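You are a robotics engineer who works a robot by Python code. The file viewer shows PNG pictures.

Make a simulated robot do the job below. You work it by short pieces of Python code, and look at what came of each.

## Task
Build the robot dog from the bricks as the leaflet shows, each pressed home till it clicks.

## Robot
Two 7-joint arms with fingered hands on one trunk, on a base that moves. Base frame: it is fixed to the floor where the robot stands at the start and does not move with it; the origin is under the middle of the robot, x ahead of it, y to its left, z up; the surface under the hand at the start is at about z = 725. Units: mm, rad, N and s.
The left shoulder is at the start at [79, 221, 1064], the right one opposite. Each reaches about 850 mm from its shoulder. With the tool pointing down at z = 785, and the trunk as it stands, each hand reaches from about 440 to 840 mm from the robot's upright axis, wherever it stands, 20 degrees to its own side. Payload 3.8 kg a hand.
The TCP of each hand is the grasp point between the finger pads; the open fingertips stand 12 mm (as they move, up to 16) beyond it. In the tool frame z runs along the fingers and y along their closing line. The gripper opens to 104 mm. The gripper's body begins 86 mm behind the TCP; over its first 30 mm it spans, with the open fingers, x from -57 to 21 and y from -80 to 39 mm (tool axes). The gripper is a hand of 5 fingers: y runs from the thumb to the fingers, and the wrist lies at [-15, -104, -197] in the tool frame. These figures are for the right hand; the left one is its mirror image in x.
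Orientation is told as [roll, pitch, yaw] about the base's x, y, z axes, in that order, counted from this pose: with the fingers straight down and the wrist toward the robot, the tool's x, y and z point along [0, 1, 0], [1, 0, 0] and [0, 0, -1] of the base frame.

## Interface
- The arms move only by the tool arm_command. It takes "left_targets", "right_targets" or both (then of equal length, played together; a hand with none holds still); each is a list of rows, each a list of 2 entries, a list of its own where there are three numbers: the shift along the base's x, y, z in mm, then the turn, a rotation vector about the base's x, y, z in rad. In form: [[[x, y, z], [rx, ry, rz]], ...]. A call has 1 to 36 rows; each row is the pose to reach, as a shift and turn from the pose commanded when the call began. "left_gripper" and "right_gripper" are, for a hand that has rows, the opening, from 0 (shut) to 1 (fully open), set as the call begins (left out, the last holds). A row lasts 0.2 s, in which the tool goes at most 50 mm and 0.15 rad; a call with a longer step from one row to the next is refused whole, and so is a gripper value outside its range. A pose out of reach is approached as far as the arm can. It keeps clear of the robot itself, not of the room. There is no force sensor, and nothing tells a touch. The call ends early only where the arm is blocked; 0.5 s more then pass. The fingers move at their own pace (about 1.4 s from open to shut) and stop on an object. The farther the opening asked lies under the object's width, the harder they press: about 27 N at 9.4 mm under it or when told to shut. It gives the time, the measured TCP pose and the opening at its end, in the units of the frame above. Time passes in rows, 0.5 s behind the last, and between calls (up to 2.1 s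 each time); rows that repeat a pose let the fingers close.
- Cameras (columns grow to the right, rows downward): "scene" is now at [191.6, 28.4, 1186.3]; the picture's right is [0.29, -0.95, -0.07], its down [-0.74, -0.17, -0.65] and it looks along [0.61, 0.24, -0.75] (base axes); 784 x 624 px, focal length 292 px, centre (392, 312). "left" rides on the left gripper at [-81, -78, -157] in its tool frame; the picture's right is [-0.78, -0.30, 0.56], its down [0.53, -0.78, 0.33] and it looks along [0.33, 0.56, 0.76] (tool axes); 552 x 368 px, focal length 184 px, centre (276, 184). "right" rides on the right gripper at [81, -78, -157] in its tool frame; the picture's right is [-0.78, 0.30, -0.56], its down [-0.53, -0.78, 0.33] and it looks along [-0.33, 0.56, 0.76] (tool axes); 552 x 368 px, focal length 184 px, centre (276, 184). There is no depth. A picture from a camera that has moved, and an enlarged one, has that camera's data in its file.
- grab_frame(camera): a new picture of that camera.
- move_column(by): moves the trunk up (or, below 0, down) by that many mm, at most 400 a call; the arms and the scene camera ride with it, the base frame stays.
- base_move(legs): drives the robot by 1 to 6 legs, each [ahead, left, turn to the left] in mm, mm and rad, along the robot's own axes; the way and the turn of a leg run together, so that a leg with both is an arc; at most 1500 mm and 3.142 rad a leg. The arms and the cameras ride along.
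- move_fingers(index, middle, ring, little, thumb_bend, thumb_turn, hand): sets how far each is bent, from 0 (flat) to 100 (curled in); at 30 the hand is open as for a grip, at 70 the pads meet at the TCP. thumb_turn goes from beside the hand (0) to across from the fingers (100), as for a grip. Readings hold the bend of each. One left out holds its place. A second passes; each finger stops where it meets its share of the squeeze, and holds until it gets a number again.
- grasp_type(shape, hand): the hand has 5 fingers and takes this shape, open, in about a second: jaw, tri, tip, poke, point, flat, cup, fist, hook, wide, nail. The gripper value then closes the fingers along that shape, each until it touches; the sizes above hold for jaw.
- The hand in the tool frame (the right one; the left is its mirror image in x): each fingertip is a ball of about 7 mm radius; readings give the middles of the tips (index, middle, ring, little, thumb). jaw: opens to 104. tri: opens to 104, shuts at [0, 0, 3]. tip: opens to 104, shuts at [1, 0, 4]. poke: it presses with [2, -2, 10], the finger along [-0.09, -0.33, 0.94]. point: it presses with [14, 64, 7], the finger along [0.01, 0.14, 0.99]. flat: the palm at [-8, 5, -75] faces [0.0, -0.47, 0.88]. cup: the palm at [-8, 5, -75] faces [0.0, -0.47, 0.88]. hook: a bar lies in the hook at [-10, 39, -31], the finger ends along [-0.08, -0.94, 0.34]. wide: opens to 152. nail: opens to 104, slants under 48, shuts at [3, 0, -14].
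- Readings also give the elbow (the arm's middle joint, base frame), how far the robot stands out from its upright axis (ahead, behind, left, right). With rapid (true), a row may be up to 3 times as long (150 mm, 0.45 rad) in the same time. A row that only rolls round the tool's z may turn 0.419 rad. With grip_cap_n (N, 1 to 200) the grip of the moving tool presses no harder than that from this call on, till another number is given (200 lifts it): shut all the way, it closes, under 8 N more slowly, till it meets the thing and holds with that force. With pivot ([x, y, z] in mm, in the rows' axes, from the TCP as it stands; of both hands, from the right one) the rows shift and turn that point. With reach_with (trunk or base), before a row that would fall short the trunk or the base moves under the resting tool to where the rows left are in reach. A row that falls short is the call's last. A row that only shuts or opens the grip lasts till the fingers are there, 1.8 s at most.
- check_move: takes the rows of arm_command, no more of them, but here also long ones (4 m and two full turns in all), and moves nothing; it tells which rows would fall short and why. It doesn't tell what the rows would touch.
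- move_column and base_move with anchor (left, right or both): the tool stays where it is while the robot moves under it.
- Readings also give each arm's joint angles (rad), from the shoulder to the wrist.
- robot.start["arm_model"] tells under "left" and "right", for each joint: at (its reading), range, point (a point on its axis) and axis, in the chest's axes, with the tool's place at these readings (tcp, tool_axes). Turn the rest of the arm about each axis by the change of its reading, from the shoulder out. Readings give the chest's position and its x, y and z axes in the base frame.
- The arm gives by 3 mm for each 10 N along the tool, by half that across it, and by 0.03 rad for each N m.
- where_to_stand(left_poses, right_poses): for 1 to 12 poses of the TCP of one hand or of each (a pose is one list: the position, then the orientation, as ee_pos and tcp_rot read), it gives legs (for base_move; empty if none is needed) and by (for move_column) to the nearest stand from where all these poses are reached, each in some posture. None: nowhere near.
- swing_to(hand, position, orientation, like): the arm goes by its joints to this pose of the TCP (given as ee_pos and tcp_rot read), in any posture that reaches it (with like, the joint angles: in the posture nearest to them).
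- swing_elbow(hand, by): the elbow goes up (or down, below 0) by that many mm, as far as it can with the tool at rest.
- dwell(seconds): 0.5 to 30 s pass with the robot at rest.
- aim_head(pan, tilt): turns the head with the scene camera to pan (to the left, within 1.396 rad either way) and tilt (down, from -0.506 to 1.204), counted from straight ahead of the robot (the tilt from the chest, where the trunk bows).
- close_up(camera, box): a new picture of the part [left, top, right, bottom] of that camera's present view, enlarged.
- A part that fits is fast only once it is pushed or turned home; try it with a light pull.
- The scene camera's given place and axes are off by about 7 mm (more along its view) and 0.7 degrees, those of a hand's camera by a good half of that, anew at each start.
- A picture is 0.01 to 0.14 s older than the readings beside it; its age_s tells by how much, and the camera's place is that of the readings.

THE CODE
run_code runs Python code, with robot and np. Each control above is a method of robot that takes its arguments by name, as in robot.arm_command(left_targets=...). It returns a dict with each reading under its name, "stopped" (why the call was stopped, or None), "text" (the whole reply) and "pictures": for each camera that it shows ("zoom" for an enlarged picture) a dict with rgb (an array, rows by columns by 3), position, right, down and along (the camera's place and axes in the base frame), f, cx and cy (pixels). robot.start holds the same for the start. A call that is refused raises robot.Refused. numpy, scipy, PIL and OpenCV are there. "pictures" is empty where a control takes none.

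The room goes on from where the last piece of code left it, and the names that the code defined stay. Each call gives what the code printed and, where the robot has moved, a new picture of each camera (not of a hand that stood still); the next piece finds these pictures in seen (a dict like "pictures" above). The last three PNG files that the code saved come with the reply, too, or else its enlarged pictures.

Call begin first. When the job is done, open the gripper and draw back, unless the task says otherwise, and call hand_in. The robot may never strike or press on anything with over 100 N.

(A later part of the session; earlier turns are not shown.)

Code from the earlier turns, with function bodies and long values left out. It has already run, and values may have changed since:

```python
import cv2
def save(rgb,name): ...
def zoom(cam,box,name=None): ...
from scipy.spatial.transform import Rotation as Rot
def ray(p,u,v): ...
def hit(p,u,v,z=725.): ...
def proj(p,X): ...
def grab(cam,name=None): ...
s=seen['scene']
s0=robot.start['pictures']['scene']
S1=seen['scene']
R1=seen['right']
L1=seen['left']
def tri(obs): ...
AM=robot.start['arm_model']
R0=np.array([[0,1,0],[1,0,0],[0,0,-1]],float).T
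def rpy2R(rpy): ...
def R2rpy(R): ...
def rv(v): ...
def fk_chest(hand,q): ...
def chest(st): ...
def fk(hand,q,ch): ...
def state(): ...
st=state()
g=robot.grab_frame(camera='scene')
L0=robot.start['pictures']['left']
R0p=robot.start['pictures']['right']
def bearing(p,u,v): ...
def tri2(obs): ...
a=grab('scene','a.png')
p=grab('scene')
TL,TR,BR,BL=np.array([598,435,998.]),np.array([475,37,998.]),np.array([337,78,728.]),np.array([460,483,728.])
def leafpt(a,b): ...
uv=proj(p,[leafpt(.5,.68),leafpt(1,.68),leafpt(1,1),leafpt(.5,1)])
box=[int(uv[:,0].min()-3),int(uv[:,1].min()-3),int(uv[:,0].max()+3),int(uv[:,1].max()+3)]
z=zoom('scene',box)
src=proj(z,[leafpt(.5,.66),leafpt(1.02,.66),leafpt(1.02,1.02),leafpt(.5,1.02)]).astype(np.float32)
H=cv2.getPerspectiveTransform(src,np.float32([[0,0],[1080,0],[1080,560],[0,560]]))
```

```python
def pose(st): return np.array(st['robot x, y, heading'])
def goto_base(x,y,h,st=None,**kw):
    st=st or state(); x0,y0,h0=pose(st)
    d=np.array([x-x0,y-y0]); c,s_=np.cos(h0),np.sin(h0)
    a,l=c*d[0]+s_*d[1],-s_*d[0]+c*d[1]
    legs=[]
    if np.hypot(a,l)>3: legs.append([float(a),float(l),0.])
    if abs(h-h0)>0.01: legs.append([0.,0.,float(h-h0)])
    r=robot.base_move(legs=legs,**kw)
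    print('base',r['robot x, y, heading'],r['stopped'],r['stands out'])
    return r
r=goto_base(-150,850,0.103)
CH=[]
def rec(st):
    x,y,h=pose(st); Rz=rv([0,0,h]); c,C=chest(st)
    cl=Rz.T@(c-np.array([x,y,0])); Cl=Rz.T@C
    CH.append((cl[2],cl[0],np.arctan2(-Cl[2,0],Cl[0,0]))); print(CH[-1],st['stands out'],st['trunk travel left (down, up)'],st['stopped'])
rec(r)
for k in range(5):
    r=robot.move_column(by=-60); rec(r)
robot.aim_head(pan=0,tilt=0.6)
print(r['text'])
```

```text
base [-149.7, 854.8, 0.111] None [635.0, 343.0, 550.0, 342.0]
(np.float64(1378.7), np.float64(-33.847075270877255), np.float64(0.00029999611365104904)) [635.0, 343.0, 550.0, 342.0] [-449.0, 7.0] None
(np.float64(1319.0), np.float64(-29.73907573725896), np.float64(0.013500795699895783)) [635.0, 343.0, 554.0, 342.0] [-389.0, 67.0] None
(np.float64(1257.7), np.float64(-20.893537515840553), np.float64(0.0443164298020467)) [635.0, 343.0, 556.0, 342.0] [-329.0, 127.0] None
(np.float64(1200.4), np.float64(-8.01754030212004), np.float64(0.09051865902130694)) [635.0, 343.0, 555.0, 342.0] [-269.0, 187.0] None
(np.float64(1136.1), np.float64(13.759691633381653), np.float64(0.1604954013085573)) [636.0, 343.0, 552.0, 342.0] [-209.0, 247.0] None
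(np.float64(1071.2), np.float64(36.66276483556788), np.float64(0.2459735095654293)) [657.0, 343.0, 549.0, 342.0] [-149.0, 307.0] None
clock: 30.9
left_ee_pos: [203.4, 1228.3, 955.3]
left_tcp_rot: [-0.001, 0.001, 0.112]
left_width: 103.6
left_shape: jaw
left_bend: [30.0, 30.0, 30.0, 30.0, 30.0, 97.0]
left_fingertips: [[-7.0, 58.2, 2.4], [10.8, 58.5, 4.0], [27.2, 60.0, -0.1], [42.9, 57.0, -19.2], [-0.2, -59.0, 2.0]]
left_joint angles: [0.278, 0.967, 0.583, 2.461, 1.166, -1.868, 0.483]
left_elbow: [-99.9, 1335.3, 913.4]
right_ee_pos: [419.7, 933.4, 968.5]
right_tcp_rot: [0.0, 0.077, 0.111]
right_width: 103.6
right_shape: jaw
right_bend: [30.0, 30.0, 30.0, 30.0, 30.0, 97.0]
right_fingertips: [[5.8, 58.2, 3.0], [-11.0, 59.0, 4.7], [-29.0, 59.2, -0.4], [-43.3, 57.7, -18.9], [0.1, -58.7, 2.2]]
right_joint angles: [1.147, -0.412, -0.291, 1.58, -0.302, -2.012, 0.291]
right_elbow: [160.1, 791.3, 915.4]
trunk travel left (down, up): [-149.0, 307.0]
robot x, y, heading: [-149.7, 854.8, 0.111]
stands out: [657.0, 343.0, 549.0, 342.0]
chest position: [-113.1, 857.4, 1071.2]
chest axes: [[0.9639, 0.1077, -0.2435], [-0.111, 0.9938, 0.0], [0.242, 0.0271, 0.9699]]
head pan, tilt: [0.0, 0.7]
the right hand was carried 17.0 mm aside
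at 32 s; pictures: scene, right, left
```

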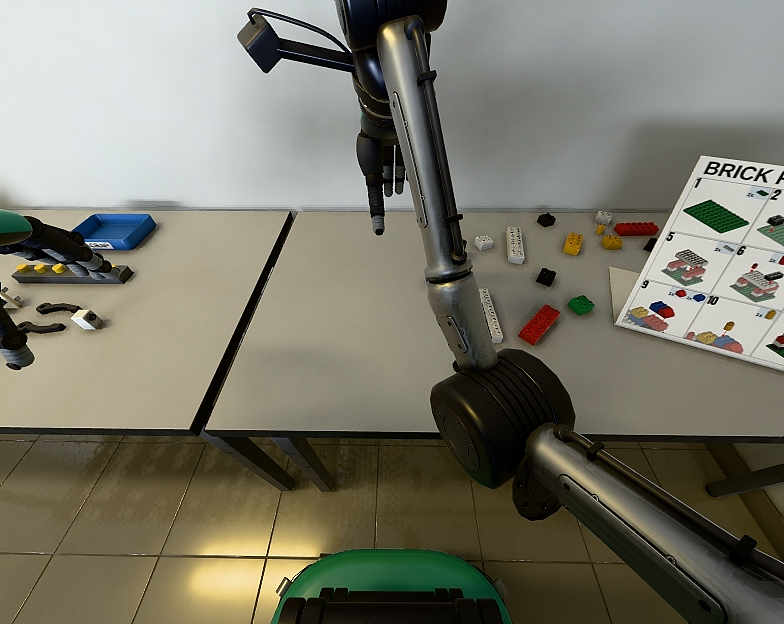

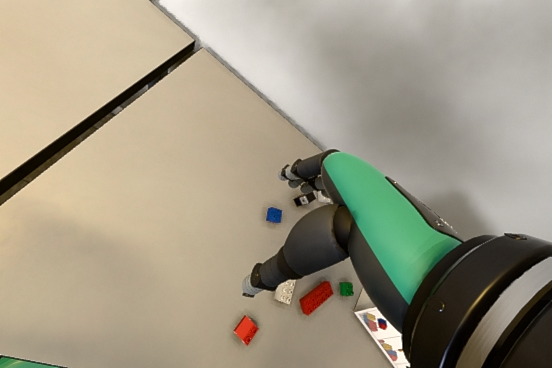

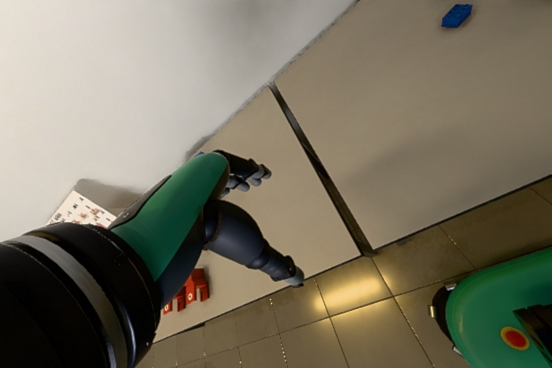

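```python
ST=state()
def upd(r):
    global ST
    ST=r
    if r.get('stopped'): print('STOPPED:',r['stopped'])
    return r
def tool(h,st=None):
    st=st or ST
    return np.array(st[h+'_ee_pos']), rpy2R(st[h+'_tcp_rot'])
def rows_for(dp,dr,vmax=35.,wmax=0.11,hold=0):
    dp=np.array(dp,float);dr=np.array(dr,float)
    n=int(max(1,np.ceil(np.linalg.norm(dp)/vmax),np.ceil(np.linalg.norm(dr)/wmax)))
    rows=[[(dp*k/n).tolist(),(dr*k/n).tolist()] for k in range(1,n+1)]
    return rows+[rows[-1]]*hold
def rel(h,dp,dr=(0,0,0),v=35.,w=0.11,hold=0,grip=None,**kw):
    a={h+'_targets':rows_for(dp,dr,v,w,hold)}
    if grip is not None: a[h+'_gripper']=float(grip)
    return upd(robot.arm_command(**a,**kw))
def delta(h,p,R):
    p0,Rc=tool(h)
    return np.array(p,float)-p0, Rot.from_matrix(R@Rc.T).as_rotvec()
def mv(h,p,R,**kw):
    dp,dr=delta(h,p,R)
    r=rel(h,dp,dr,**kw)
    e,er=delta(h,p,R)
    if np.linalg.norm(e)>3 or np.linalg.norm(er)>0.02: print('mv err',e,er,extra(r))
    return r
def extra(r):
    return [l for l in r['text'].split('\n') if l.split(':')[0] not in r]
def chk(h,p,R):
    dp,dr=delta(h,p,R)
    return robot.check_move(**{h+'_targets':rows_for(dp,dr,45,0.14)})['text']
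def Rdown(yaw,pitch=0,roll=0): return rpy2R([roll,pitch,yaw])
def show(h):
    print(h,ST[h+'_ee_pos'],ST[h+'_tcp_rot'],'w',ST[h+'_width'],'q',ST[h+'_joint angles'],'elb',ST[h+'_elbow'])
print(chk('right',[400,950,860],Rdown(0.8)))
mv('right',[400,950,860],Rdown(0.8)); show('right')
for shp in ['tri','tip','nail','wide']:
    upd(robot.grasp_type(shape=shp,hand='right'))
    for g in [1,0.5,0.3,0.15]:
        rel('right',[0,0,0],grip=g)
        print(shp,g,ST['right_width'],ST['right_fingertips'],ST['right_bend'])
upd(robot.grasp_type(shape='tri',hand='right'))
rel('right',[0,0,0],grip=0.32)
```

```text
every row is in reach
right fingertips at the last pose, as now bent (base frame): [[435.0, 997.0, 857.0], [448.0, 986.0, 856.0], [460.0, 974.0, 860.0], [469.0, 962.0, 879.0], [358.0, 909.0, 858.0]]
right [398.7, 951.2, 859.9] [0.0, -0.001, 0.802] w 103.9 q [0.977, 0.058, -0.571, 1.742, 0.485, -1.644, 0.082] elb [160.8, 667.1, 859.5]
tri 1 102.3 [[7.7, 58.1, 2.9], [-8.7, 59.1, 4.0], [-24.7, -7.7, -55.2], [-35.9, -7.9, -61.1], [0.5, -59.8, 2.5]] [31.0, 30.0, 95.0, 95.0, 30.0, 97.0]
tri 0.5 51.0 [[8.7, 33.0, 3.7], [-8.8, 32.5, 4.1], [-24.7, -7.7, -55.2], [-36.1, -8.1, -61.4], [-0.1, -33.2, 2.5]] [50.0, 50.0, 95.0, 96.0, 50.0, 100.0]
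tri 0.3 32.5 [[9.0, 23.3, 4.0], [-9.0, 22.8, 3.6], [-24.7, -7.7, -55.2], [-36.1, -8.1, -61.4], [0.2, -22.0, 3.7]] [58.0, 58.0, 95.0, 96.0, 58.0, 100.0]
tri 0.15 16.7 [[8.4, 13.2, 3.9], [-9.1, 12.8, 2.7], [-24.9, -8.1, -57.0], [-35.8, -8.4, -62.6], [-0.1, -11.6, 1.1]] [66.0, 67.0, 96.0, 97.0, 64.0, 100.0]
tip 1 98.0 [[0.7, 58.1, 2.0], [-8.4, -4.1, -47.0], [-25.5, -6.8, -55.0], [-37.6, -8.1, -62.0], [-0.4, -58.9, 0.6]] [30.0, 93.0, 95.0, 96.0, 34.0, 98.0]
tip 0.5 51.8 [[0.1, 32.1, 3.1], [-8.6, -3.8, -47.6], [-25.5, -6.8, -55.0], [-37.6, -8.1, -62.0], [-0.5, -34.2, 2.5]] [50.0, 93.0, 95.0, 96.0, 51.0, 100.0]
tip 0.3 32.3 [[0.2, 22.3, 4.4], [-8.8, -3.5, -47.6], [-25.5, -6.8, -55.0], [-37.6, -8.1, -62.0], [-0.2, -23.5, 2.6]] [58.0, 93.0, 95.0, 96.0, 58.0, 100.0]
tip 0.15 14.2 [[0.6, 14.5, 3.8], [-9.0, -2.8, -46.7], [-25.5, -6.8, -55.0], [-36.6, -7.6, -61.6], [0.1, -15.8, 3.5]] [64.0, 93.0, 95.0, 96.0, 65.0, 100.0]
nail 1 97.6 [[-1.0, 58.8, 2.4], [-9.0, -2.8, -46.7], [-25.5, -6.8, -55.0], [-36.6, -7.6, -61.6], [0.1, -59.7, 1.0]] [30.0, 93.0, 95.0, 96.0, 35.0, 97.0]
nail 0.5 54.0 [[0.6, 32.2, -9.0], [-8.6, -2.7, -47.8], [-24.7, -7.3, -56.8], [-36.0, -7.8, -63.5], [-0.4, -32.4, -11.9]] [56.0, 93.0, 95.0, 97.0, 38.0, 100.0]
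nail 0.3 30.2 [[2.1, 23.0, -12.3], [-8.7, -4.5, -46.9], [-25.1, -6.8, -55.1], [-35.2, -7.4, -61.5], [1.8, -24.5, -15.8]] [70.0, 93.0, 95.0, 96.0, 50.0, 100.0]
nail 0.15 15.3 [[2.8, 13.6, -13.2], [-8.7, -4.5, -46.9], [-25.1, -6.8, -55.1], [-35.2, -7.4, -61.5], [2.3, -16.3, -14.7]] [73.0, 93.0, 95.0, 96.0, 50.0, 100.0]
wide 1 152.0 [[6.0, 80.9, -15.1], [-10.6, 82.5, -12.3], [-27.3, 83.6, -17.4], [-44.8, 76.5, -36.0], [0.0, -83.5, -14.9]] [14.0, 16.0, 13.0, 0.0, 0.0, 100.0]
wide 0.5 76.2 [[5.7, 44.8, 4.3], [-10.8, 45.1, 3.9], [-28.3, 46.1, 0.2], [-42.7, 45.8, -13.5], [0.3, -46.1, 2.8]] [41.0, 40.0, 41.0, 42.0, 41.0, 99.0]
wide 0.3 45.5 [[6.5, 30.7, 3.6], [-10.4, 29.6, 4.4], [-28.1, 31.0, 0.2], [-41.5, 33.6, -11.9], [0.2, -30.3, 2.8]] [52.0, 52.0, 52.0, 52.0, 53.0, 100.0]
wide 0.15 21.4 [[5.4, 18.6, 3.9], [-11.2, 18.5, 4.1], [-27.7, 18.9, 0.3], [-43.4, 20.9, -11.5], [-0.5, -19.3, 3.6]] [61.0, 61.0, 61.0, 61.0, 62.0, 100.0]
at 60 s; pictures: scene, right
```

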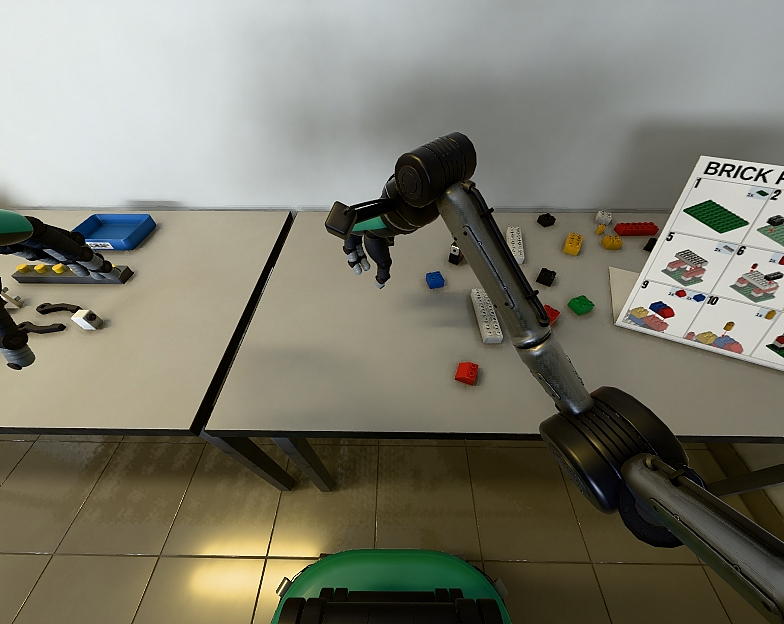

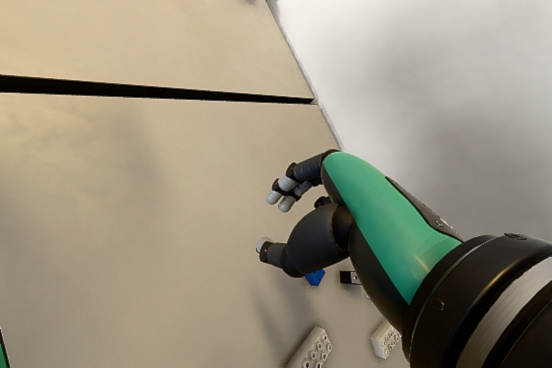

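```python
upd(robot.swing_elbow(hand='right',by=80)); show('right')
rel('right',[0,0,0],grip=0.6)
mv('right',[440,790,810],Rdown(0.5)); show('right')
def zoom_at(cam,X,mag=4.,name=None,p=None):
    p=p or grab(cam)
    u,v=proj(p,X)[0]; H,W=p['rgb'].shape[:2]
    w,h=W/mag,H/mag
    l=min(max(u-w/2,0),W-w); t=min(max(v-h/2,0),H-h)
    return zoom(cam,[int(round(l)),int(round(t)),int(round(l+w)),int(round(t+h))],name)
z=zoom_at('right',[450,738,745],3,'a.png')
z=zoom_at('right',[450,738,745],6,'b.png')
print({k:v for k,v in z.items() if k!='rgb'})
```

```text
right [398.5, 951.1, 859.9] [-0.004, -0.003, 0.798] w 33.4 q [1.292, 0.377, -0.976, 1.745, 0.852, -1.396, 0.4] elb [207.0, 586.1, 935.1]
right [440.2, 788.5, 809.8] [0.006, 0.004, 0.501] w 62.6 q [1.089, 0.761, -0.84, 1.869, 0.845, -1.281, 0.461] elb [152.1, 476.6, 923.8]
{'position': array([334.4, 823.1, 967.3]), 'right': array([ 0.63, -0.54,  0.55]), 'down': array([-0.43, -0.84, -0.33]), 'along': array([ 0.64, -0.02, -0.76]), 'f': 1093.9, 'cx': 287.9, 'cy': -243.4, 'age_s': 0.039}
at 64 s; pictures: scene, right, a.png, b.png
```

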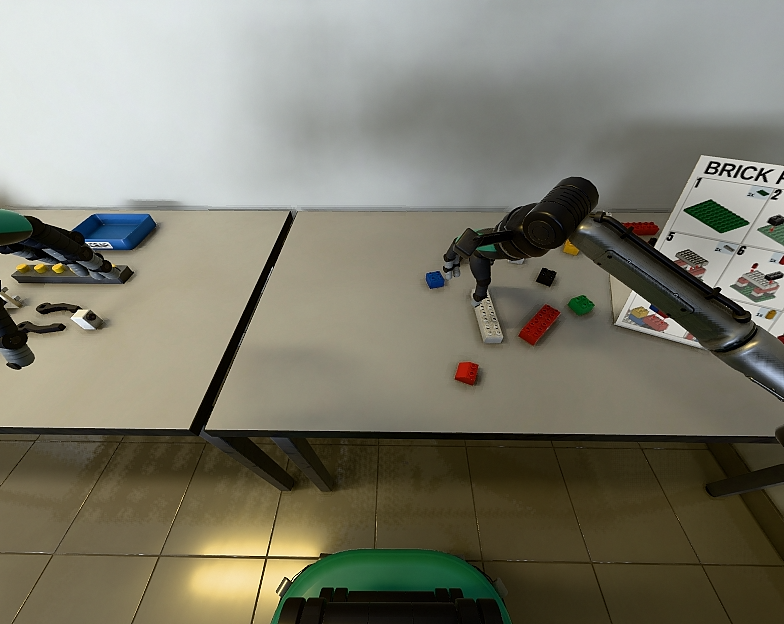

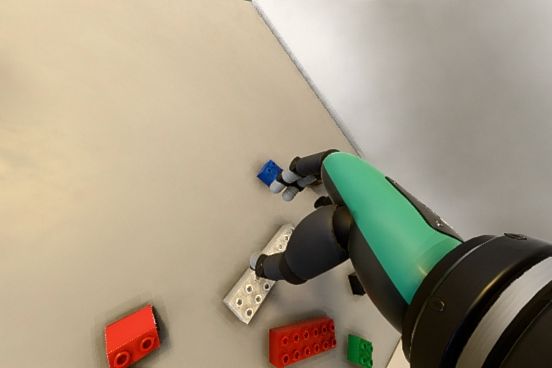

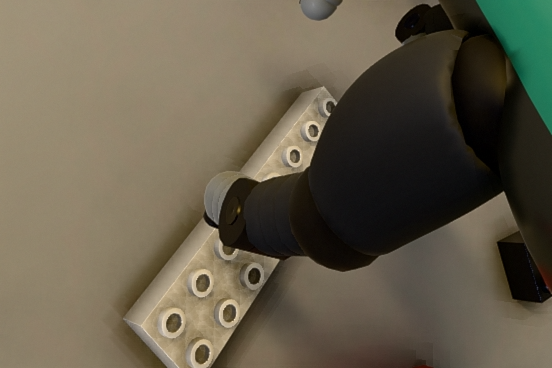

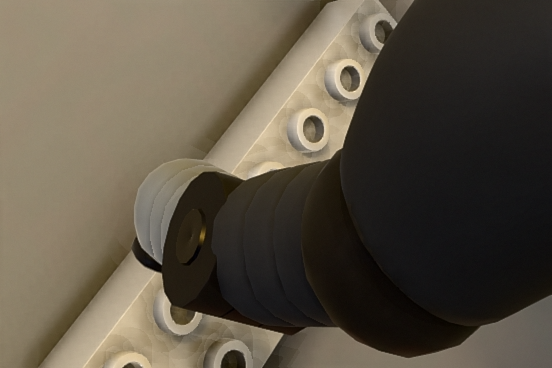

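```python
from scipy.ndimage import map_coordinates, gaussian_filter
from scipy.optimize import least_squares
DIM=dict(g=0.1,ro=4.8,ri=3.0,hs=3.6,h=19.2,hp=6.4)
class Part:
    # kind: 'box','plate','round','slope'; origin = middle of bottom face; off/yaw: place within the group
    def __init__(s,nx,ny,kind='box',off=(0,0,0),yaw=0.,name=''):
        s.nx,s.ny,s.kind,s.off,s.yaw,s.name=nx,ny,kind,np.array(off,float),yaw,name
    def geo(s,D):
        h=D['hp'] if s.kind=='plate' else D['h']; a=8*s.nx-D['g']; b=8*s.ny-D['g']
        studs=[((i-(s.nx-1)/2)*16,(j-(s.ny-1)/2)*16) for i in range(s.nx) for j in range(s.ny) if not(s.kind=='slope' and i==1)]
        return a,b,h,studs
    def edges(s,D,step=1.2):
        a,b,h,studs=s.geo(D); P=[];T=[];K=[]
        def seg(p,q,k):
            p=np.array(p,float);q=np.array(q,float);L=np.linalg.norm(q-p);n=max(2,int(L/step))
            t=(np.arange(n)+.5)/n; m=(t*L>0.8)&((1-t)*L>0.8); t=t[m]
            P.append(p+np.outer(t,q-p));T.append(np.tile((q-p)/L,(len(t),1)));K.append(np.full(len(t),k))
        def circ(c,r,z,k,n):
            t=np.arange(n)*2*np.pi/n
            P.append(np.stack([c[0]+r*np.cos(t),c[1]+r*np.sin(t),np.full(n,z)],1));T.append(np.stack([-np.sin(t),np.cos(t),0*t],1));K.append(np.full(n,k))
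        if s.kind=='round':
            circ((0,0),a,h,0,40); circ((0,0),a,D.get('rb',0),2,40)
        elif s.kind=='slope':
            lip=D.get('lip',3.4); prof=[(-a,0),(-a,h),(0,h),(a,lip),(a,0)]
            for y in(-b,b):
                for i in range(5):
                    p,q=prof[i],prof[(i+1)%5]; seg((p[0],y,p[1]),(q[0],y,q[1]),[1,0,0,1,2][i])
            for p in prof: seg((p[0],-b,p[1]),(p[0],b,p[1]),2 if p[1]==0 else 0)
        else:
            c=[(-a,-b),(a,-b),(a,b),(-a,b)]
            for i in range(4):
                p,q=c[i],c[(i+1)%4]
                seg((*p,h),(*q,h),0); seg((*p,0),(*p,h),1); seg((*p,0),(*q,0),2)
        for c in studs:
            circ(c,D['ro'],h+D['hs'],3,20); circ(c,D['ri'],h+D['hs'],4,14); circ(c,D['ro'],h,5,20)
        P=np.vstack(P);T=np.vstack(T);K=np.concatenate(K); R=rv([0,0,s.yaw])
        return P@R.T+s.off,T@R.T,K
    def sil(s,D,cam):
        if s.kind!='round': return None
        a,b,h,_=s.geo(D); d=cam[:2]-s.off[:2]; L=np.linalg.norm(d); t0=np.arctan2(d[1],d[0]); dt=np.arccos(min(1,a/L))
        zs=np.arange(D.get('rb',0)+1,h-1,0.6); P=[]
        for t in(t0-dt,t0+dt): P+= [s.off+np.array([a*np.cos(t),a*np.sin(t),z]) for z in zs]
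        P=np.array(P); return P,np.tile([0,0,1.],(len(P),1)),np.full(len(P),1)
    def hides(s,D,P,cam,eps=0.12):
        a,b,h,studs=s.geo(D); R=rv([0,0,s.yaw]); p=(P-s.off)@R; d=((cam-s.off)@R)-p
        d=d/np.linalg.norm(d,axis=1,keepdims=True); out=np.zeros(len(P),bool)
        def conv(planes):
            t0=np.zeros(len(p));t1=np.full(len(p),1e4)
            for n,c in planes:
                n=np.array(n,float);L=np.linalg.norm(n);n/=L;c=c/L-eps
                dn=d@n; num=c-p@n; t=num/np.where(np.abs(dn)<1e-9,1e-9,dn)
                t1=np.where(dn>=0,np.minimum(t1,t),t1); t0=np.where(dn<0,np.maximum(t0,t),t0)
            return t0,t1
        def cyl(c,r,z0,z1):
            t0,t1=conv([((0,0,1),z1),((0,0,-1),-z0)])
            q=p[:,:2]-np.array(c);A=(d[:,:2]**2).sum(1)+1e-12;B=(q*d[:,:2]).sum(1);C=(q**2).sum(1)-(r-eps)**2
            disc=B*B-A*C; sq=np.sqrt(np.maximum(disc,0))
            return (disc>0)&(np.maximum(t0,(-B-sq)/A)<np.minimum(t1,(-B+sq)/A))
        if s.kind=='round': out|=cyl((0,0),a,D.get('rb',0),h)
        else:
            pl=[((1,0,0),a),((-1,0,0),a),((0,1,0),b),((0,-1,0),b),((0,0,1),h),((0,0,-1),0)]
            if s.kind=='slope': pl.append(((h-D.get('lip',3.4),0,a),a*h))
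            t0,t1=conv(pl); out|=t0<t1
        near=p[:,2]<h+D['hs']
        for c in studs: out|=cyl(c,D['ro'],h-0.3,h+D['hs'])
        return out
def vis_edges(parts,X,R,p,D,occ=(),use=None):
    cam=(np.array(p['position'])-X)@R
    E=[q.edges(D) for q in (use or parts)]+[e for e in (q.sil(D,cam) for q in (use or parts)) if e]
    P,T,K=[np.concatenate([e[i] for e in E]) for i in range(3)]
    uv=proj(p,P@R.T+X);H,W=p['rgb'].shape[:2]
    m=(uv[:,0]>4)&(uv[:,0]<W-4)&(uv[:,1]>4)&(uv[:,1]<H-4)
    if 'mask' in p:
        m[m]&=~p['mask'][uv[m,1].astype(int),uv[m,0].astype(int)]
    idx=np.where(m)[0]
    for q in parts: idx=idx[~q.hides(D,P[idx],cam)]
    for (ps,Xo,Ro) in occ:
        for q in ps: idx=idx[~q.hides(D,((P[idx]@R.T+X)-Xo)@Ro,(np.array(p['position'])-Xo)@Ro,eps=-0.7)]
    return P[idx],T[idx],K[idx]
def feat(p,sig):
    key=('F',sig)
    if key not in p:
        I=np.log(p['rgb'].astype(np.float32)+14.)
        p[key]=cv2.GaussianBlur(I,(0,0),sig)
    return p[key]
def samp(I,uv):
    sh=uv.shape[:-1]; m=(uv.reshape(-1,2)-0.5).astype(np.float32); n=len(m); pad=(-n)%1000
    m=np.vstack([m,np.zeros((pad,2),np.float32)]).reshape(-1,1000,2)
    o=cv2.remap(I,m[...,0].copy(),m[...,1].copy(),cv2.INTER_LINEAR,borderMode=cv2.BORDER_REPLICATE)
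    return o.reshape(-1,I.shape[2])[:n].reshape(*sh,-1)
def normals(p,Pw,Tw):
    uv=proj(p,Pw); t=proj(p,Pw+0.05*Tw)-uv; t/=np.linalg.norm(t,axis=1,keepdims=True)+1e-12
    return uv,t,np.stack([-t[:,1],t[:,0]],1)
KW=np.array([1,1,0.6,1,1,0.35])
def search(p,Pw,Tw,Lmm):
    uv,t,n=normals(p,Pw,Tw)
    sc=p['f']/np.mean((Pw-p['position'])@p['along']); L=max(Lmm*sc,2.0)
    s=np.arange(-np.ceil(L)-1,np.ceil(L)+1.01,0.5); I=feat(p,0.9)
    pr=sum(samp(I,uv[:,None]+s[None,:,None]*n[:,None]+k*t[:,None]) for k in(-1,0,1))/3
    g=np.linalg.norm(pr[:,2:]-pr[:,:-2],axis=2); s=s[1:-1]
    pk=(g[:,1:-1]>=g[:,:-2])&(g[:,1:-1]>=g[:,2:])
    val=np.where(pk,np.minimum(g[:,1:-1],0.25)**0.7*np.exp(-0.5*(s[1:-1]/(0.7*L))**2),0); k=val.argmax(1)+1; ii=np.arange(len(k))
    g0,g1,g2=g[ii,k-1],g[ii,k],g[ii,k+1]
    off=s[k]+0.5*np.clip(0.5*(g0-g2)/(g0-2*g1+g2-1e-9),-1,1)
    w=np.clip((g1-0.012)/0.06,0,1)*(val.max(1)>0)
    return uv+off[:,None]*n,n,w,sc
def score(p,Pw,Tw,K,sig=1.5):
    uv,t,n=normals(p,Pw,Tw); I=feat(p,sig)
    g=np.linalg.norm(samp(I,uv+n)-samp(I,uv-n),axis=1); gt=np.linalg.norm(samp(I,uv+t)-samp(I,uv-t),axis=1)
    return float((KW[K]*(np.tanh(g/0.15)-0.8*np.tanh(gt/0.15))).sum()/max(1,KW[K].sum()))
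def coarse(pics,parts,X,R,rng=8,step=1.5,yr=0.2,ys=0.05,D=DIM,occ=(),use=None,top=1):
    res=[]
    for dy in np.arange(-yr,yr+1e-6,ys):
        Rk=rv([0,0,dy])@R; gs=np.arange(-rng,rng+1e-6,step); G=np.array([[a,b,0] for a in gs for b in gs]); tot=np.zeros(len(G))
        for p in pics:
            P,T,K=vis_edges(parts,X,Rk,p,D,occ,use)
            if len(P)<10: continue
            sub=np.random.RandomState(0).permutation(len(P))[:350];P,T,K=P[sub],T[sub],K[sub]
            Pw=P@Rk.T+X; uv,t,n=normals(p,Pw,T@Rk.T)
            sc=p['f']/np.mean((Pw-p['position'])@p['along']); sig=round(max(1.,0.4*step*sc),1); I=feat(p,sig)
            U=proj(p,(Pw[None]+G[:,None]).reshape(-1,3)).reshape(len(G),-1,2)
            g=np.linalg.norm(samp(I,U+sig*n)-samp(I,U-sig*n),axis=2); gt=np.linalg.norm(samp(I,U+sig*t)-samp(I,U-sig*t),axis=2)
            tot+=(KW[K]*(np.tanh(g/0.2)-0.9*np.tanh(gt/0.2))).sum(1)/KW[K].sum()
        k=tot.argmax(); res.append((tot[k]/len(pics),X+G[k],Rk))
    res.sort(key=lambda a:-a[0])
    return res[0][1:] if top==1 else res[:top]
def refine(pics,parts,X,R,free='xyw',D=DIM,occ=(),use=None,Ls=(1.8,1.2,0.8,0.6,0.5),prior=None):
    # free: x y z, r p (tilts), w (yaw); prior: sigma for each
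    idx=['xyzrpw'.index(c) for c in free]; X=np.array(X,float); X0,Rs=X.copy(),R.copy()
    for L in Ls:
        M=[]
        for p in pics:
            P,T,K=vis_edges(parts,X,R,p,D,occ,use)
            if len(P)<5: continue
            q,n,w,sc=search(p,P@R.T+X,T@R.T,L); M.append((p,P,q,n,w*KW[K],sc))
        def app(v):
            d=np.zeros(6);d[idx]=v; return X+d[:3],rv(d[3:]/30)@R
        def raw(v):
            Xn,Rn=app(v); return np.concatenate([((proj(p,P@Rn.T+Xn)-q)*n).sum(1)/sc for p,P,q,n,w,sc in M])
        W=np.concatenate([m[4] for m in M]); v=np.zeros(len(idx)); r0=raw(v)
        J=np.stack([(raw(v+0.01*e)-r0)/0.01 for e in np.eye(len(idx))],1)
        cur=np.concatenate([X-X0,30*Rot.from_matrix(R@Rs.T).as_rotvec()])[idx]
        pw=np.array([0 if not prior or c not in prior else (0.5/(prior[c]*(30 if c in 'rpw' else 1)))**2 for c in free])+1e-3
        for it in range(6):
            r=r0+J@v; ww=W/(1+(r/(0.3*L))**2)**2
            A=(J*ww[:,None]).T@J+np.diag(pw); v=np.linalg.solve(A,-(J*ww[:,None]).T@r0-pw*cur)
        X,R=app(v)
    r=r0+J@v; inl=(np.abs(r)<0.3)
    info=dict(n=len(r),inl=round(float((W*inl).sum()/len(r)),2),rms=round(float(np.sqrt((W*inl*r*r).sum()/(W*inl).sum())),2))
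    return X,R,info
def yawof(R): return np.arctan2(R[1,0],R[0,0])
def enh(rgb,gam=None):
    if gam is None: return rgb.copy()
    return (255*(rgb/255.)**gam).astype(np.uint8)
def overlay(p,items,name=None,k=1.5,gam=0.7,D=DIM):
    im=cv2.resize(enh(p['rgb'],gam),None,fx=k,fy=k,interpolation=cv2.INTER_CUBIC)
    cols=[(0,255,255),(255,0,255),(255,255,0)]
    for i,(parts,X,R) in enumerate(items):
        P,T,K=vis_edges(parts,X,R,p,D,[it for j,it in enumerate(items) if j!=i])
        for u,v in proj(p,P@R.T+X)*k-0.5: cv2.circle(im,(int(round(u*8)),int(round(v*8))),7,cols[i%3],-1,cv2.LINE_AA,3)
    if name: save(im,name)
    return im
mv('right',[500,660,820],Rdown(0.5)); show('right')
z=zoom_at('right',[450,738,740],2.2)
B=[Part(8,2)]
res=coarse([z],B,np.array([450,738,725.]),rv([0,0,0.35]),rng=20,step=2,yr=0.3,ys=0.03,top=3)
for s_,X,R in res: print(s_,X,yawof(R))
X,R,info=refine([z],B,res[0][1],res[0][2],'xyzrpw'); print(X,Rot.from_matrix(R).as_euler('xyz'),info)
overlay(z,[(B,X,R)],'a.png',k=2);
```

```text
right [499.9, 660.6, 819.7] [-0.006, -0.001, 0.502] w 62.6 q [1.086, 0.915, -0.709, 1.635, 1.093, -1.175, 0.091] elb [134.3, 447.9, 950.3]
0.4728356169097423 [440. 732. 725.] 0.13999999999999993
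0.42559386264940013 [440. 732. 725.] 0.10999999999999996
0.3894423755718709 [440. 732. 725.] 0.16999999999999993
[439.15 730.95 726.71] [-0.01 -0.    0.13] {'n': 1110, 'inl': 0.57, 'rms': 0.14}
at 66 s; pictures: scene, right, a.png
```

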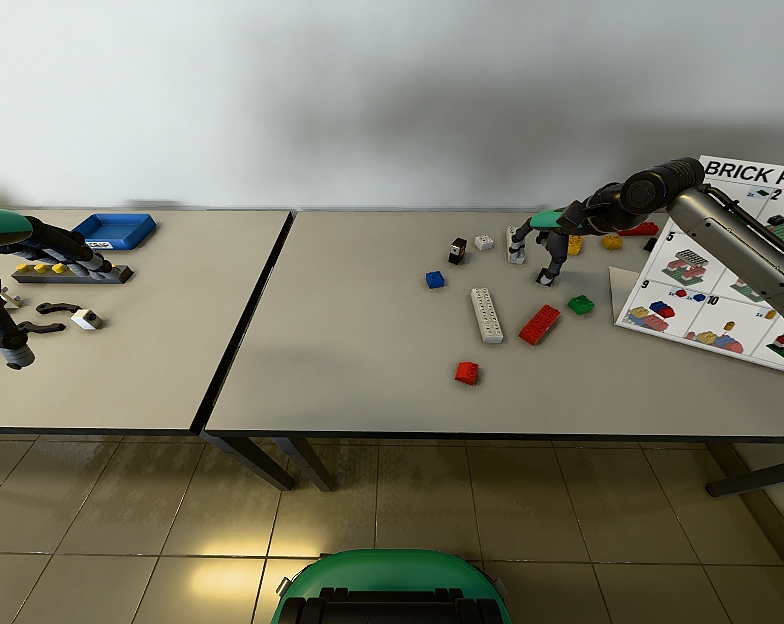

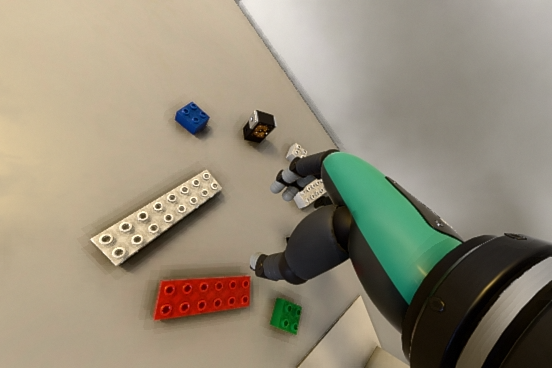

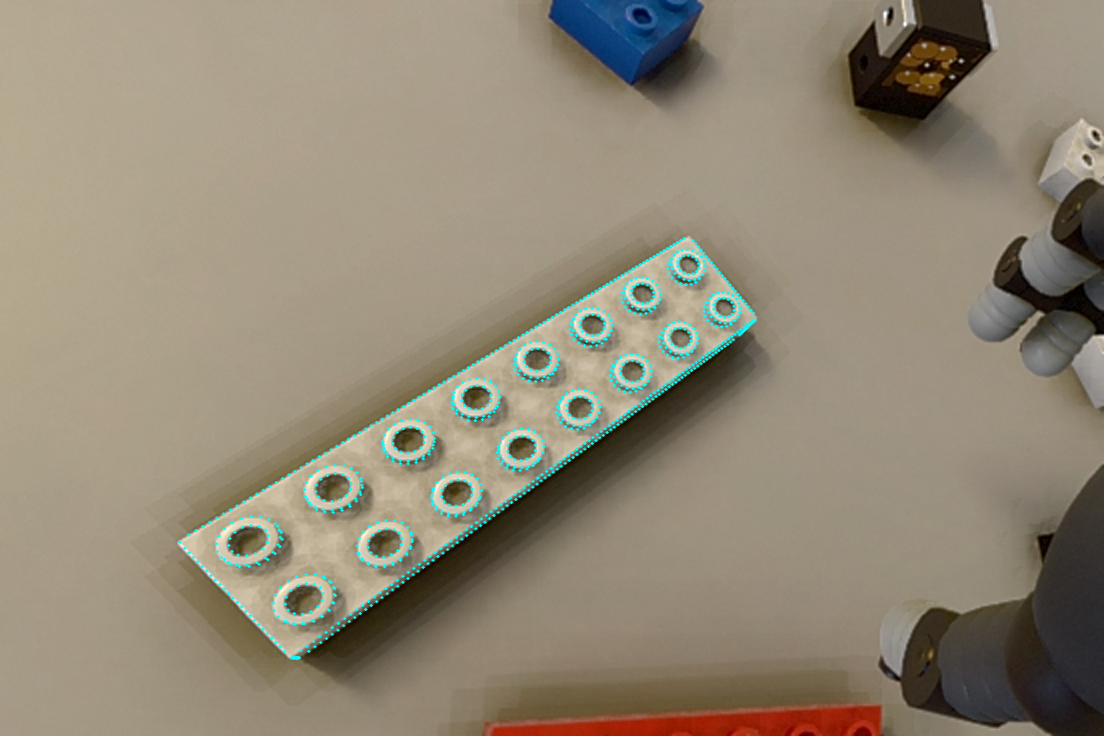

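```python
def ik(hand,q,ch,p,R,iters=40,qref=None):
    q=np.array(q,float); rg=np.array(AM[hand]['range'])
    for it in range(iters):
        pc,Rc,pts,axs=fk(hand,q,ch)
        e=np.concatenate([(p-pc)/300,Rot.from_matrix(R@Rc.T).as_rotvec()])
        if np.linalg.norm(e)<1e-3: break
        J=np.vstack([np.cross(axs,pc-pts).T/300,axs.T])
        for _ in range(2):
            dq=J.T@np.linalg.solve(J@J.T+1e-3*np.eye(6),e)
            lim=((q+dq<rg[:,0])|(q+dq>rg[:,1]))&((q<=rg[:,0]+1e-6)|(q>=rg[:,1]-1e-6))
            if not lim.any(): break
            J[:,lim]=0
        q=np.clip(q+dq*min(1,0.3/np.abs(dq).max()),rg[:,0],rg[:,1])
    return q,np.linalg.norm(e)
def spheres(hand,q,ch):
    p,R,pts,axs=fk(hand,q,ch); S=[]; sx=1 if hand=='right' else -1
    def cap(a,b,r,n,tag):
        for t in np.linspace(0,1,n): S.append((a+(b-a)*t,r,tag))
    cap(pts[1],pts[3],42,5,'upper'); cap(pts[3]-25*axs[3],pts[3]+25*axs[3],55,2,'elbow'); cap(pts[3],pts[4],45,2,'elbow')
    cap(pts[4],pts[5],32,8,'fore'); cap(pts[5]-30*axs[5],pts[5]+30*axs[5],36,2,'wrist')
    T=lambda v:p+R@(np.array(v,float)*[sx,1,1])
    cap(pts[5],T([-15,-30,-100]),42,4,'hand'); cap(T([-15,-5,-70]),T([-15,20,-55]),42,2,'palm')
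    cap(T([-15,-70,-150]),T([81,-85,-165]),15,3,'cam'); S.append((T([84,-84,-165]),32,'cam'))
    cap(T([0,-45,-60]),T([0,-35,-5]),15,3,'fing'); cap(T([0,45,-50]),T([0,35,-5]),18,3,'fing')
    return S
LU=(TR-TL)/np.linalg.norm(TR-TL); LV=(BL-TL)/np.linalg.norm(BL-TL); LW=np.linalg.norm(TR-TL); LH=np.linalg.norm(BL-TL)
def d_leaf(c):
    d=c-TL; return np.linalg.norm(d-np.clip(d@LU,0,LW)*LU-np.clip(d@LV,0,LH)*LV)
TU=np.array([np.cos(.103),np.sin(.103),0]);TV=np.array([-np.sin(.103),np.cos(.103),0]); CORNER=np.array([975,-232,0.])
def clear(hand,q,ch):
    best={}
    for c,r,tag in spheres(hand,q,ch):
        ds=dict(leaf=d_leaf(c)-r,back=-(c-CORNER)@TU-r,side=(c-CORNER)@TV-r)
        if tag not in('fing','palm','hand'):
            u=(c-np.array([320,-275,0]))@TU
            ds['table']=np.hypot(max(0,-u),max(0,c[2]-750))-r
        for k,v in ds.items():
            if k not in best or v<best[k][0]: best[k]=(round(float(v)),tag)
    return best
def predict(h,p,R,st=None):
    st=st or ST; p0,Rc=tool(h,st); dp=np.array(p)-p0; dr=Rot.from_matrix(R@Rc.T).as_rotvec()
    n=int(max(1,np.linalg.norm(dp)/30,np.linalg.norm(dr)/0.12))+1; q=st[h+'_joint angles']; ch=chest(st); worst={}
    for k in range(1,n+1):
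        q,e=ik(h,q,ch,p0+dp*k/n,rv(dr*k/n)@Rc)
        for kk,v in clear(h,q,ch).items():
            if kk not in worst or v[0]<worst[kk][0]: worst[kk]=v
    return q,e,worst
def smv(h,p,R,margin=25,**kw):
    q,e,w=predict(h,p,R)
    if min(v[0] for v in w.values())<margin: raise Exception(f'clearance {w} ik {e:.3f}')
    t=chk(h,p,R)
    if not t.startswith('every row'): raise Exception(t)
    r=mv(h,p,R,**kw)
    c=clear(h,r[h+'_joint angles'],chest(r))
    if min(v[0] for v in c.values())<margin: print('LOW CLEARANCE',c)
    return r
print(clear('right',ST['right_joint angles'],chest(ST)))
XB,RB=X.copy(),rv([0,0,0.13])
VIEWS={'right':[],'left':[]}
def calview(h):
    upd(state())
    z=zoom_at(h,XB+[0,0,15],2.2)
    res=coarse([z],B,XB,RB,rng=9,step=1.5,yr=0.03,ys=0.03)
    X,R,info=refine([z],B,*res,'xyzrpw'); print(tool(h)[0],X,Rot.from_matrix(R).as_euler('xyz')*1000,info)
    VIEWS[h].append((z,X,R,tool(h)))
calview('right')
for p,R in [([500,700,800],Rdown(0.9)),([520,730,790],Rdown(1.4)),([470,760,830],Rdown(1.6,0,0)),([530,700,800],Rdown(0.3)),([520,690,790],Rdown(0.4,0,-0.35)),([520,700,790],Rdown(0.5,-0.4,0))]:
    try: smv('right',p,R); calview('right')
    except Exception as e: print('skip',e)
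show('right')
```

```text
{'leaf': (149, 'palm'), 'back': (316, 'palm'), 'side': (691, 'elbow'), 'table': (155, 'elbow')}
[500.1 660.3 819.2] [438.83 730.9  727.64] [  5.41   2.02 131.43] {'n': 1110, 'inl': 0.54, 'rms': 0.14}
[500.1 700.7 800.8] [440.44 730.9  727.13] [  1.92  -2.19 132.28] {'n': 1110, 'inl': 0.61, 'rms': 0.13}
[519.9 730.9 789.6] [442.36 727.66 726.39] [ -2.19  -8.17 129.08] {'n': 1108, 'inl': 0.67, 'rms': 0.13}
[470.5 758.3 829.3] [443.29 727.77 726.68] [  0.45 -16.81 127.62] {'n': 1110, 'inl': 0.6, 'rms': 0.12}
[530.7 700.  801.4] [438.37 732.59 725.83] [ -5.28  -7.89 129.97] {'n': 1063, 'inl': 0.61, 'rms': 0.13}
[519.9 690.  789.3] [438.46 732.65 724.43] [-12.02   0.25 130.5 ] {'n': 1026, 'inl': 0.62, 'rms': 0.12}
[518.3 698.9 790.3] [438.69 730.14 724.21] [-16.55  -2.66 130.24] {'n': 909, 'inl': 0.74, 'rms': 0.14}
right [518.3, 698.9, 790.3] [0.0, -0.398, 0.493] w 62.6 q [0.913, 1.007, -0.803, 1.749, 0.859, -0.578, 0.323] elb [98.3, 423.0, 935.3]
at 78 s; pictures: scene, right, 104_zoom.png, 109_zoom.png, 114_zoom.png
```

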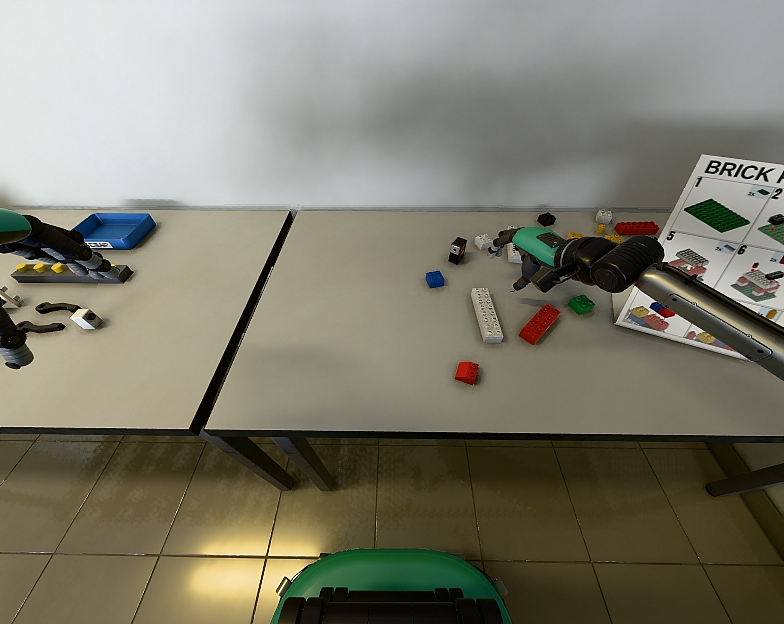

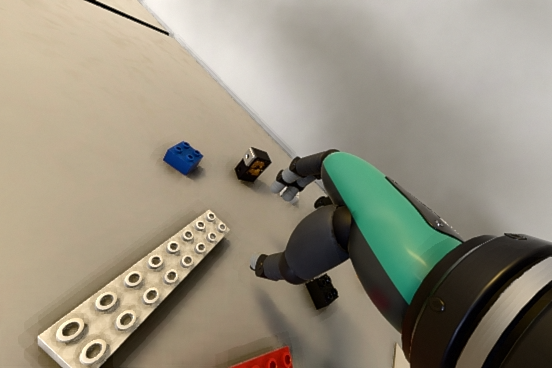

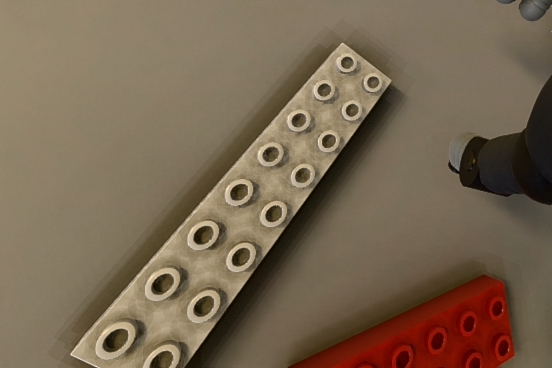

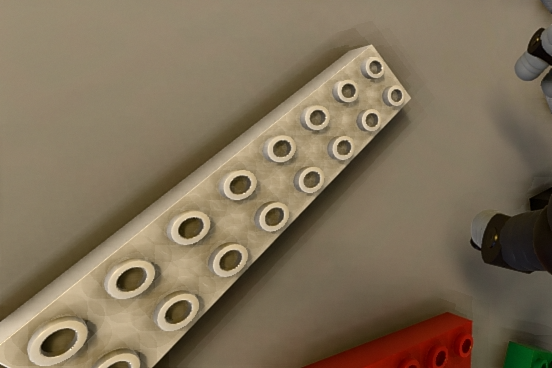

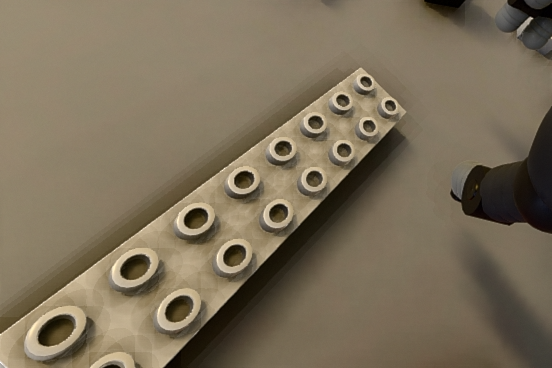

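```python
def tiny(): save(np.zeros((8,8,3)),'t.png')
seq=[([500,720,800],Rdown(0.6,0.25,0)),([470,740,810],Rdown(0.8,0,0.35)),([490,780,800],Rdown(1.3,0,0.3)),([470,800,800],Rdown(1.9)),([440,820,810],Rdown(2.2)),([470,790,800],Rdown(1.7,-0.3,0)),
([500,760,800],Rdown(1.2,-0.35,-0.2)),([500,720,830],Rdown(0.7,-0.2,0.3)),([480,690,800],Rdown(0.0)),([450,680,800],Rdown(-0.4)),([450,680,820],Rdown(-0.2,-0.4,0)),([470,690,850],Rdown(0.3,-0.2,-0.3)),([470,760,850],Rdown(0.7))]
for p,R in seq:
    try: smv('right',p,R); calview('right')
    except Exception as e: print('skip',str(e)[:300])
show('right'); tiny()
```

```text
mv err [-2.  -2.5  1.1] [-0. -0. -0.] []
[502.  722.3 798.7] [440.52 731.59 728.52] [-10.01  10.58 129.64] {'n': 1106, 'inl': 0.58, 'rms': 0.14}
[467.8 738.5 809.7] [441.53 730.18 727.39] [ -4.4  -12.39 128.94] {'n': 1109, 'inl': 0.52, 'rms': 0.14}
[491.3 780.4 801. ] [442.13 727.66 727.92] [-16.81   0.14 130.4 ] {'n': 1108, 'inl': 0.58, 'rms': 0.13}
[469.4 801.5 800. ] [444.34 728.11 726.57] [  0.84  -8.61 129.62] {'n': 1107, 'inl': 0.59, 'rms': 0.13}
[440.8 819.6 811. ] [447.29 727.28 725.14] [ -9.77   7.48 129.68] {'n': 1108, 'inl': 0.72, 'rms': 0.14}
[470.5 789.4 800.1] [445.02 726.07 723.67] [ -5.11 -12.63 126.48] {'n': 1110, 'inl': 0.67, 'rms': 0.13}
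[500.5 760.  797.9] [440.96 727.69 725.17] [ -6.16  -9.88 127.85] {'n': 1145, 'inl': 0.69, 'rms': 0.13}
mv err [ 1.8  0.6 -2.8] [-0.    0.    0.01] []
[498.5 719.6 832.3] [439.   730.15 726.44] [  3.73  -5.31 129.16] {'n': 1111, 'inl': 0.63, 'rms': 0.12}
[480.4 691.3 799. ] [438.39 733.21 726.61] [-11.24   9.32 128.84] {'n': 1106, 'inl': 0.62, 'rms': 0.15}
[449.  678.9 800.8] [439.94 735.01 725.96] [-12.25   1.04 129.81] {'n': 1108, 'inl': 0.62, 'rms': 0.13}
[450.8 681.1 820.5] [438.09 735.04 724.54] [-13.46  -3.4  130.97] {'n': 1150, 'inl': 0.62, 'rms': 0.14}
[469.3 688.8 848.3] [440.   732.08 723.3 ] [-14.68  -0.86 130.65] {'n': 1148, 'inl': 0.6, 'rms': 0.14}
[471.6 759.  850.7] [439.97 730.22 725.46] [ -7.22  -7.65 131.94] {'n': 1148, 'inl': 0.51, 'rms': 0.14}
right [471.6, 759.0, 850.7] [0.007, -0.002, 0.702] w 62.6 q [1.271, 0.826, -0.895, 1.71, 1.162, -1.215, 0.126] elb [163.2, 467.3, 968.2]
at 106 s; pictures: scene, right, t.png
```

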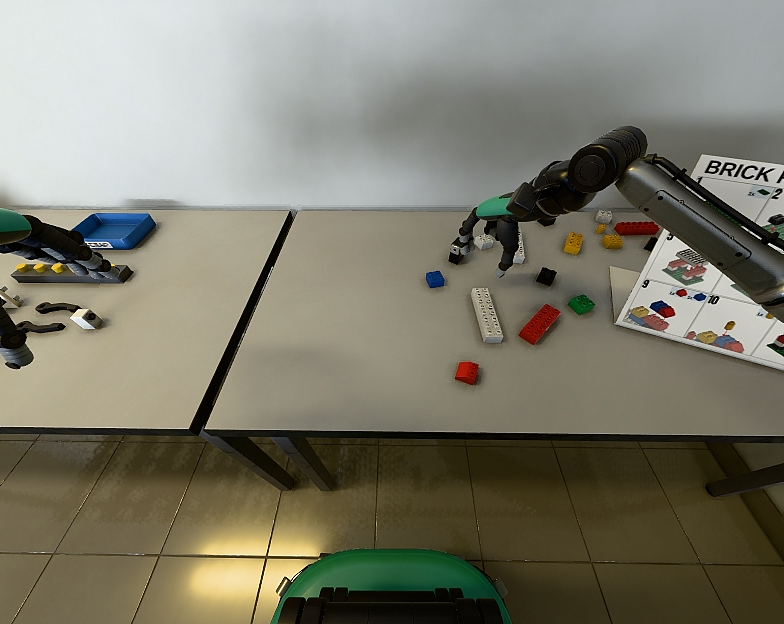

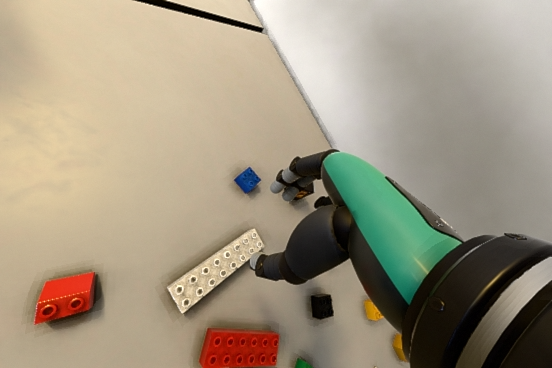

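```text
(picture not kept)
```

```python
def camR(p): return np.stack([p['right'],p['down'],p['along']],1).astype(float)
for z,X,R,(tp,tR) in VIEWS['right'][:8]:
    print(tR.T@(z['position']-tp), Rot.from_matrix(tR.T@camR(z)).as_rotvec()*1000)
def fitdims(views,parts,keys,D,iters=3):
    D=dict(D); poses=[(v[1],v[2]) for v in views]
    for it in range(iters):
        A=np.zeros((len(keys),)*2);b=np.zeros(len(keys))
        for k,v in enumerate(views):
            p=v[0]; X,R,info=refine([p],parts,*poses[k],'xyzrpw',D=D,Ls=(0.8,0.5)); poses[k]=(X,R)
            Pa=np.vstack([q.edges(D)[0] for q in parts]); P,T,K=vis_edges(parts,X,R,p,D)
            from scipy.spatial import cKDTree
            dd,ii=cKDTree(Pa).query(P); P,T,K,ii=[a[dd<1e-6] for a in(P,T,K,ii)]
            q,n,w,sc=search(p,P@R.T+X,T@R.T,0.7)
            f=lambda P,X,R:((proj(p,P@R.T+X)-q)*n).sum(1)/sc
            r=f(P,X,R); Jp=np.stack([(f(P,X+e[:3]*.01,rv(e[3:]*.01/30)@R)-r)/.01 for e in np.eye(6)],1); Jd=[]
            for key in keys:
                D2=dict(D);D2[key]+=1e-5; P2=np.vstack([q_.edges(D2)[0] for q_ in parts])[ii]; Jd.append((f(P2,X,R)-r)/1e-5)
            Jd=np.stack(Jd,1); ww=w*KW[K]/(1+(r/0.3)**2)**2; s_=np.sqrt(ww)[:,None]
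            Q,_=np.linalg.qr(Jp*s_); Jr=Jd*s_-Q@(Q.T@(Jd*s_)); A+=Jr.T@Jr; b-=Jr.T@(r*s_[:,0])
        d=np.linalg.solve(A,b)
        for key,x in zip(keys,d): D[key]+=x
        print({k:round(D[k],2) for k in keys},info)
    return D,poses
D1=dict(DIM);D1['g']=0.1001;D1['h']=19.21
D2,poses=fitdims(VIEWS['right'],B,['g','ro','ri','hs','h'],D1,4)
```

```text
[  82.6   -77.64 -156.78] [-672.86  674.02 2506.3 ]
[  82.28  -75.75 -155.82] [-671.73  673.3  2505.43]
[  81.17  -76.54 -155.91] [-672.14  668.69 2506.65]
[  81.23  -75.18 -155.79] [-674.73  670.78 2507.31]
[  83.45  -79.15 -153.95] [-673.72  675.42 2506.5 ]
[  83.83  -78.   -154.96] [-675.55  672.82 2507.49]
[  82.41  -77.27 -154.2 ] [-670.52  672.2  2506.89]
[  82.26  -77.08 -157.51] [-670.7   671.07 2509.6 ]
{'g': np.float64(0.09), 'ro': np.float64(4.67), 'ri': np.float64(2.87), 'hs': np.float64(4.05), 'h': np.float64(19.0)} {'n': 1147, 'inl': 0.51, 'rms': 0.14}
{'g': np.float64(0.09), 'ro': np.float64(4.63), 'ri': np.float64(2.83), 'hs': np.float64(4.16), 'h': np.float64(18.74)} {'n': 1145, 'inl': 0.67, 'rms': 0.13}
{'g': np.float64(0.09), 'ro': np.float64(4.62), 'ri': np.float64(2.82), 'hs': np.float64(4.2), 'h': np.float64(18.65)} {'n': 1145, 'inl': 0.68, 'rms': 0.12}
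{'g': np.float64(0.09), 'ro': np.float64(4.61), 'ri': np.float64(2.82), 'hs': np.float64(4.2), 'h': np.float64(18.63)} {'n': 1145, 'inl': 0.68, 'rms': 0.12}
at 106 s; pictures: none, as the robot has not moved
```

```python
DIM.update(g=0.1,ro=4.63,ri=2.82,hs=4.3,h=19.2)
def handeye(views,poses,verbose=True):
    obs=[]
    for v,(X,R) in zip(views,poses):
        p=v[0];C=camR(p); U,_,Vt=np.linalg.svd(C);C=U@Vt
        top=X+R@[0,0,21]
        obs.append((np.array(p['position']),C,C.T@(top-p['position']),C.T@R))
    def res(x):
        out=[]
        for c,C,t,Rb in obs:
            Cn=C@rv(x[3:6]); cn=c+C@x[:3]
            out+=list(cn+Cn@t-x[6:9]); e=Rot.from_matrix(Cn@Rb@rv([0,0,-x[9]])).as_rotvec()
            out+=list(e*[60,60,250])
        return np.array(out)
    s=least_squares(res,np.r_[np.zeros(6),XB+[0,0,21],0.13],loss='soft_l1')
    r=res(s.x).reshape(-1,6)
    cov=np.linalg.inv(s.jac.T@s.jac)*r.var()
    if verbose: print(r);print('x',s.x[:3],s.x[3:6]*1000,s.x[6:],'sd',np.sqrt(np.diag(cov))*[1,1,1,1e3,1e3,1e3,1,1,1,1e3],'rms',r.std(0))
    return s.x
poses=[refine([v[0]],B,*ps,'xyzrpw',Ls=(0.8,0.5,0.5))[:2] for v,ps in zip(VIEWS['right'],poses)]
xr=handeye(VIEWS['right'],poses)
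```

```text
[[-0.17 -0.47  1.26  0.29  0.28  0.09]
 [ 0.43  1.41  0.72  0.19  0.19  0.39]
 [ 0.27 -0.14  0.12  0.19  0.22  0.13]
 [-0.22  0.21  0.   -0.06  0.2  -0.04]
 [-0.59  0.44 -0.45 -0.33  0.05 -0.31]
 [-0.09  0.25 -1.37 -0.61 -0.1  -0.26]
 [ 0.06 -0.66 -0.21  0.22  0.22  0.33]
 [ 0.54  0.47  0.71 -0.53  0.13 -0.08]
 [ 0.52  0.78  1.52  0.22  0.18  0.17]
 [-0.76  0.1   0.43 -1.09  0.09 -0.01]
 [-0.6   0.71  0.25 -0.01 -0.06 -0.21]
 [ 0.82 -0.33 -1.34 -0.72  0.04 -0.25]
 [ 0.84 -1.03 -0.6   0.31 -0.05 -0.12]
 [ 0.12 -0.26  0.78 -0.1  -0.16 -0.35]
 [-0.85  0.66  0.91  0.36  0.24  0.14]
 [-0.67 -0.63 -0.09 -0.45  0.1  -0.12]
 [-0.07 -0.74 -0.41 -0.47  0.07 -0.36]
 [-0.82  0.08 -0.02 -0.34 -0.32  0.43]
 [ 1.53 -0.7  -1.76 -0.46 -0.18  0.18]
 [ 0.12  0.08 -1.13 -0.46 -0.08  0.27]]
x [ 1.68 -2.49  5.59] [-1.29 -2.14  3.29] [444.32 732.74 744.75   0.13] sd [0.59 0.5  0.51 2.57 2.33 3.13 0.24 0.24 0.67 3.92] rms [0.62 0.61 0.88 0.4  0.16 0.24]
at 106 s; pictures: none, as the robot has not moved
```

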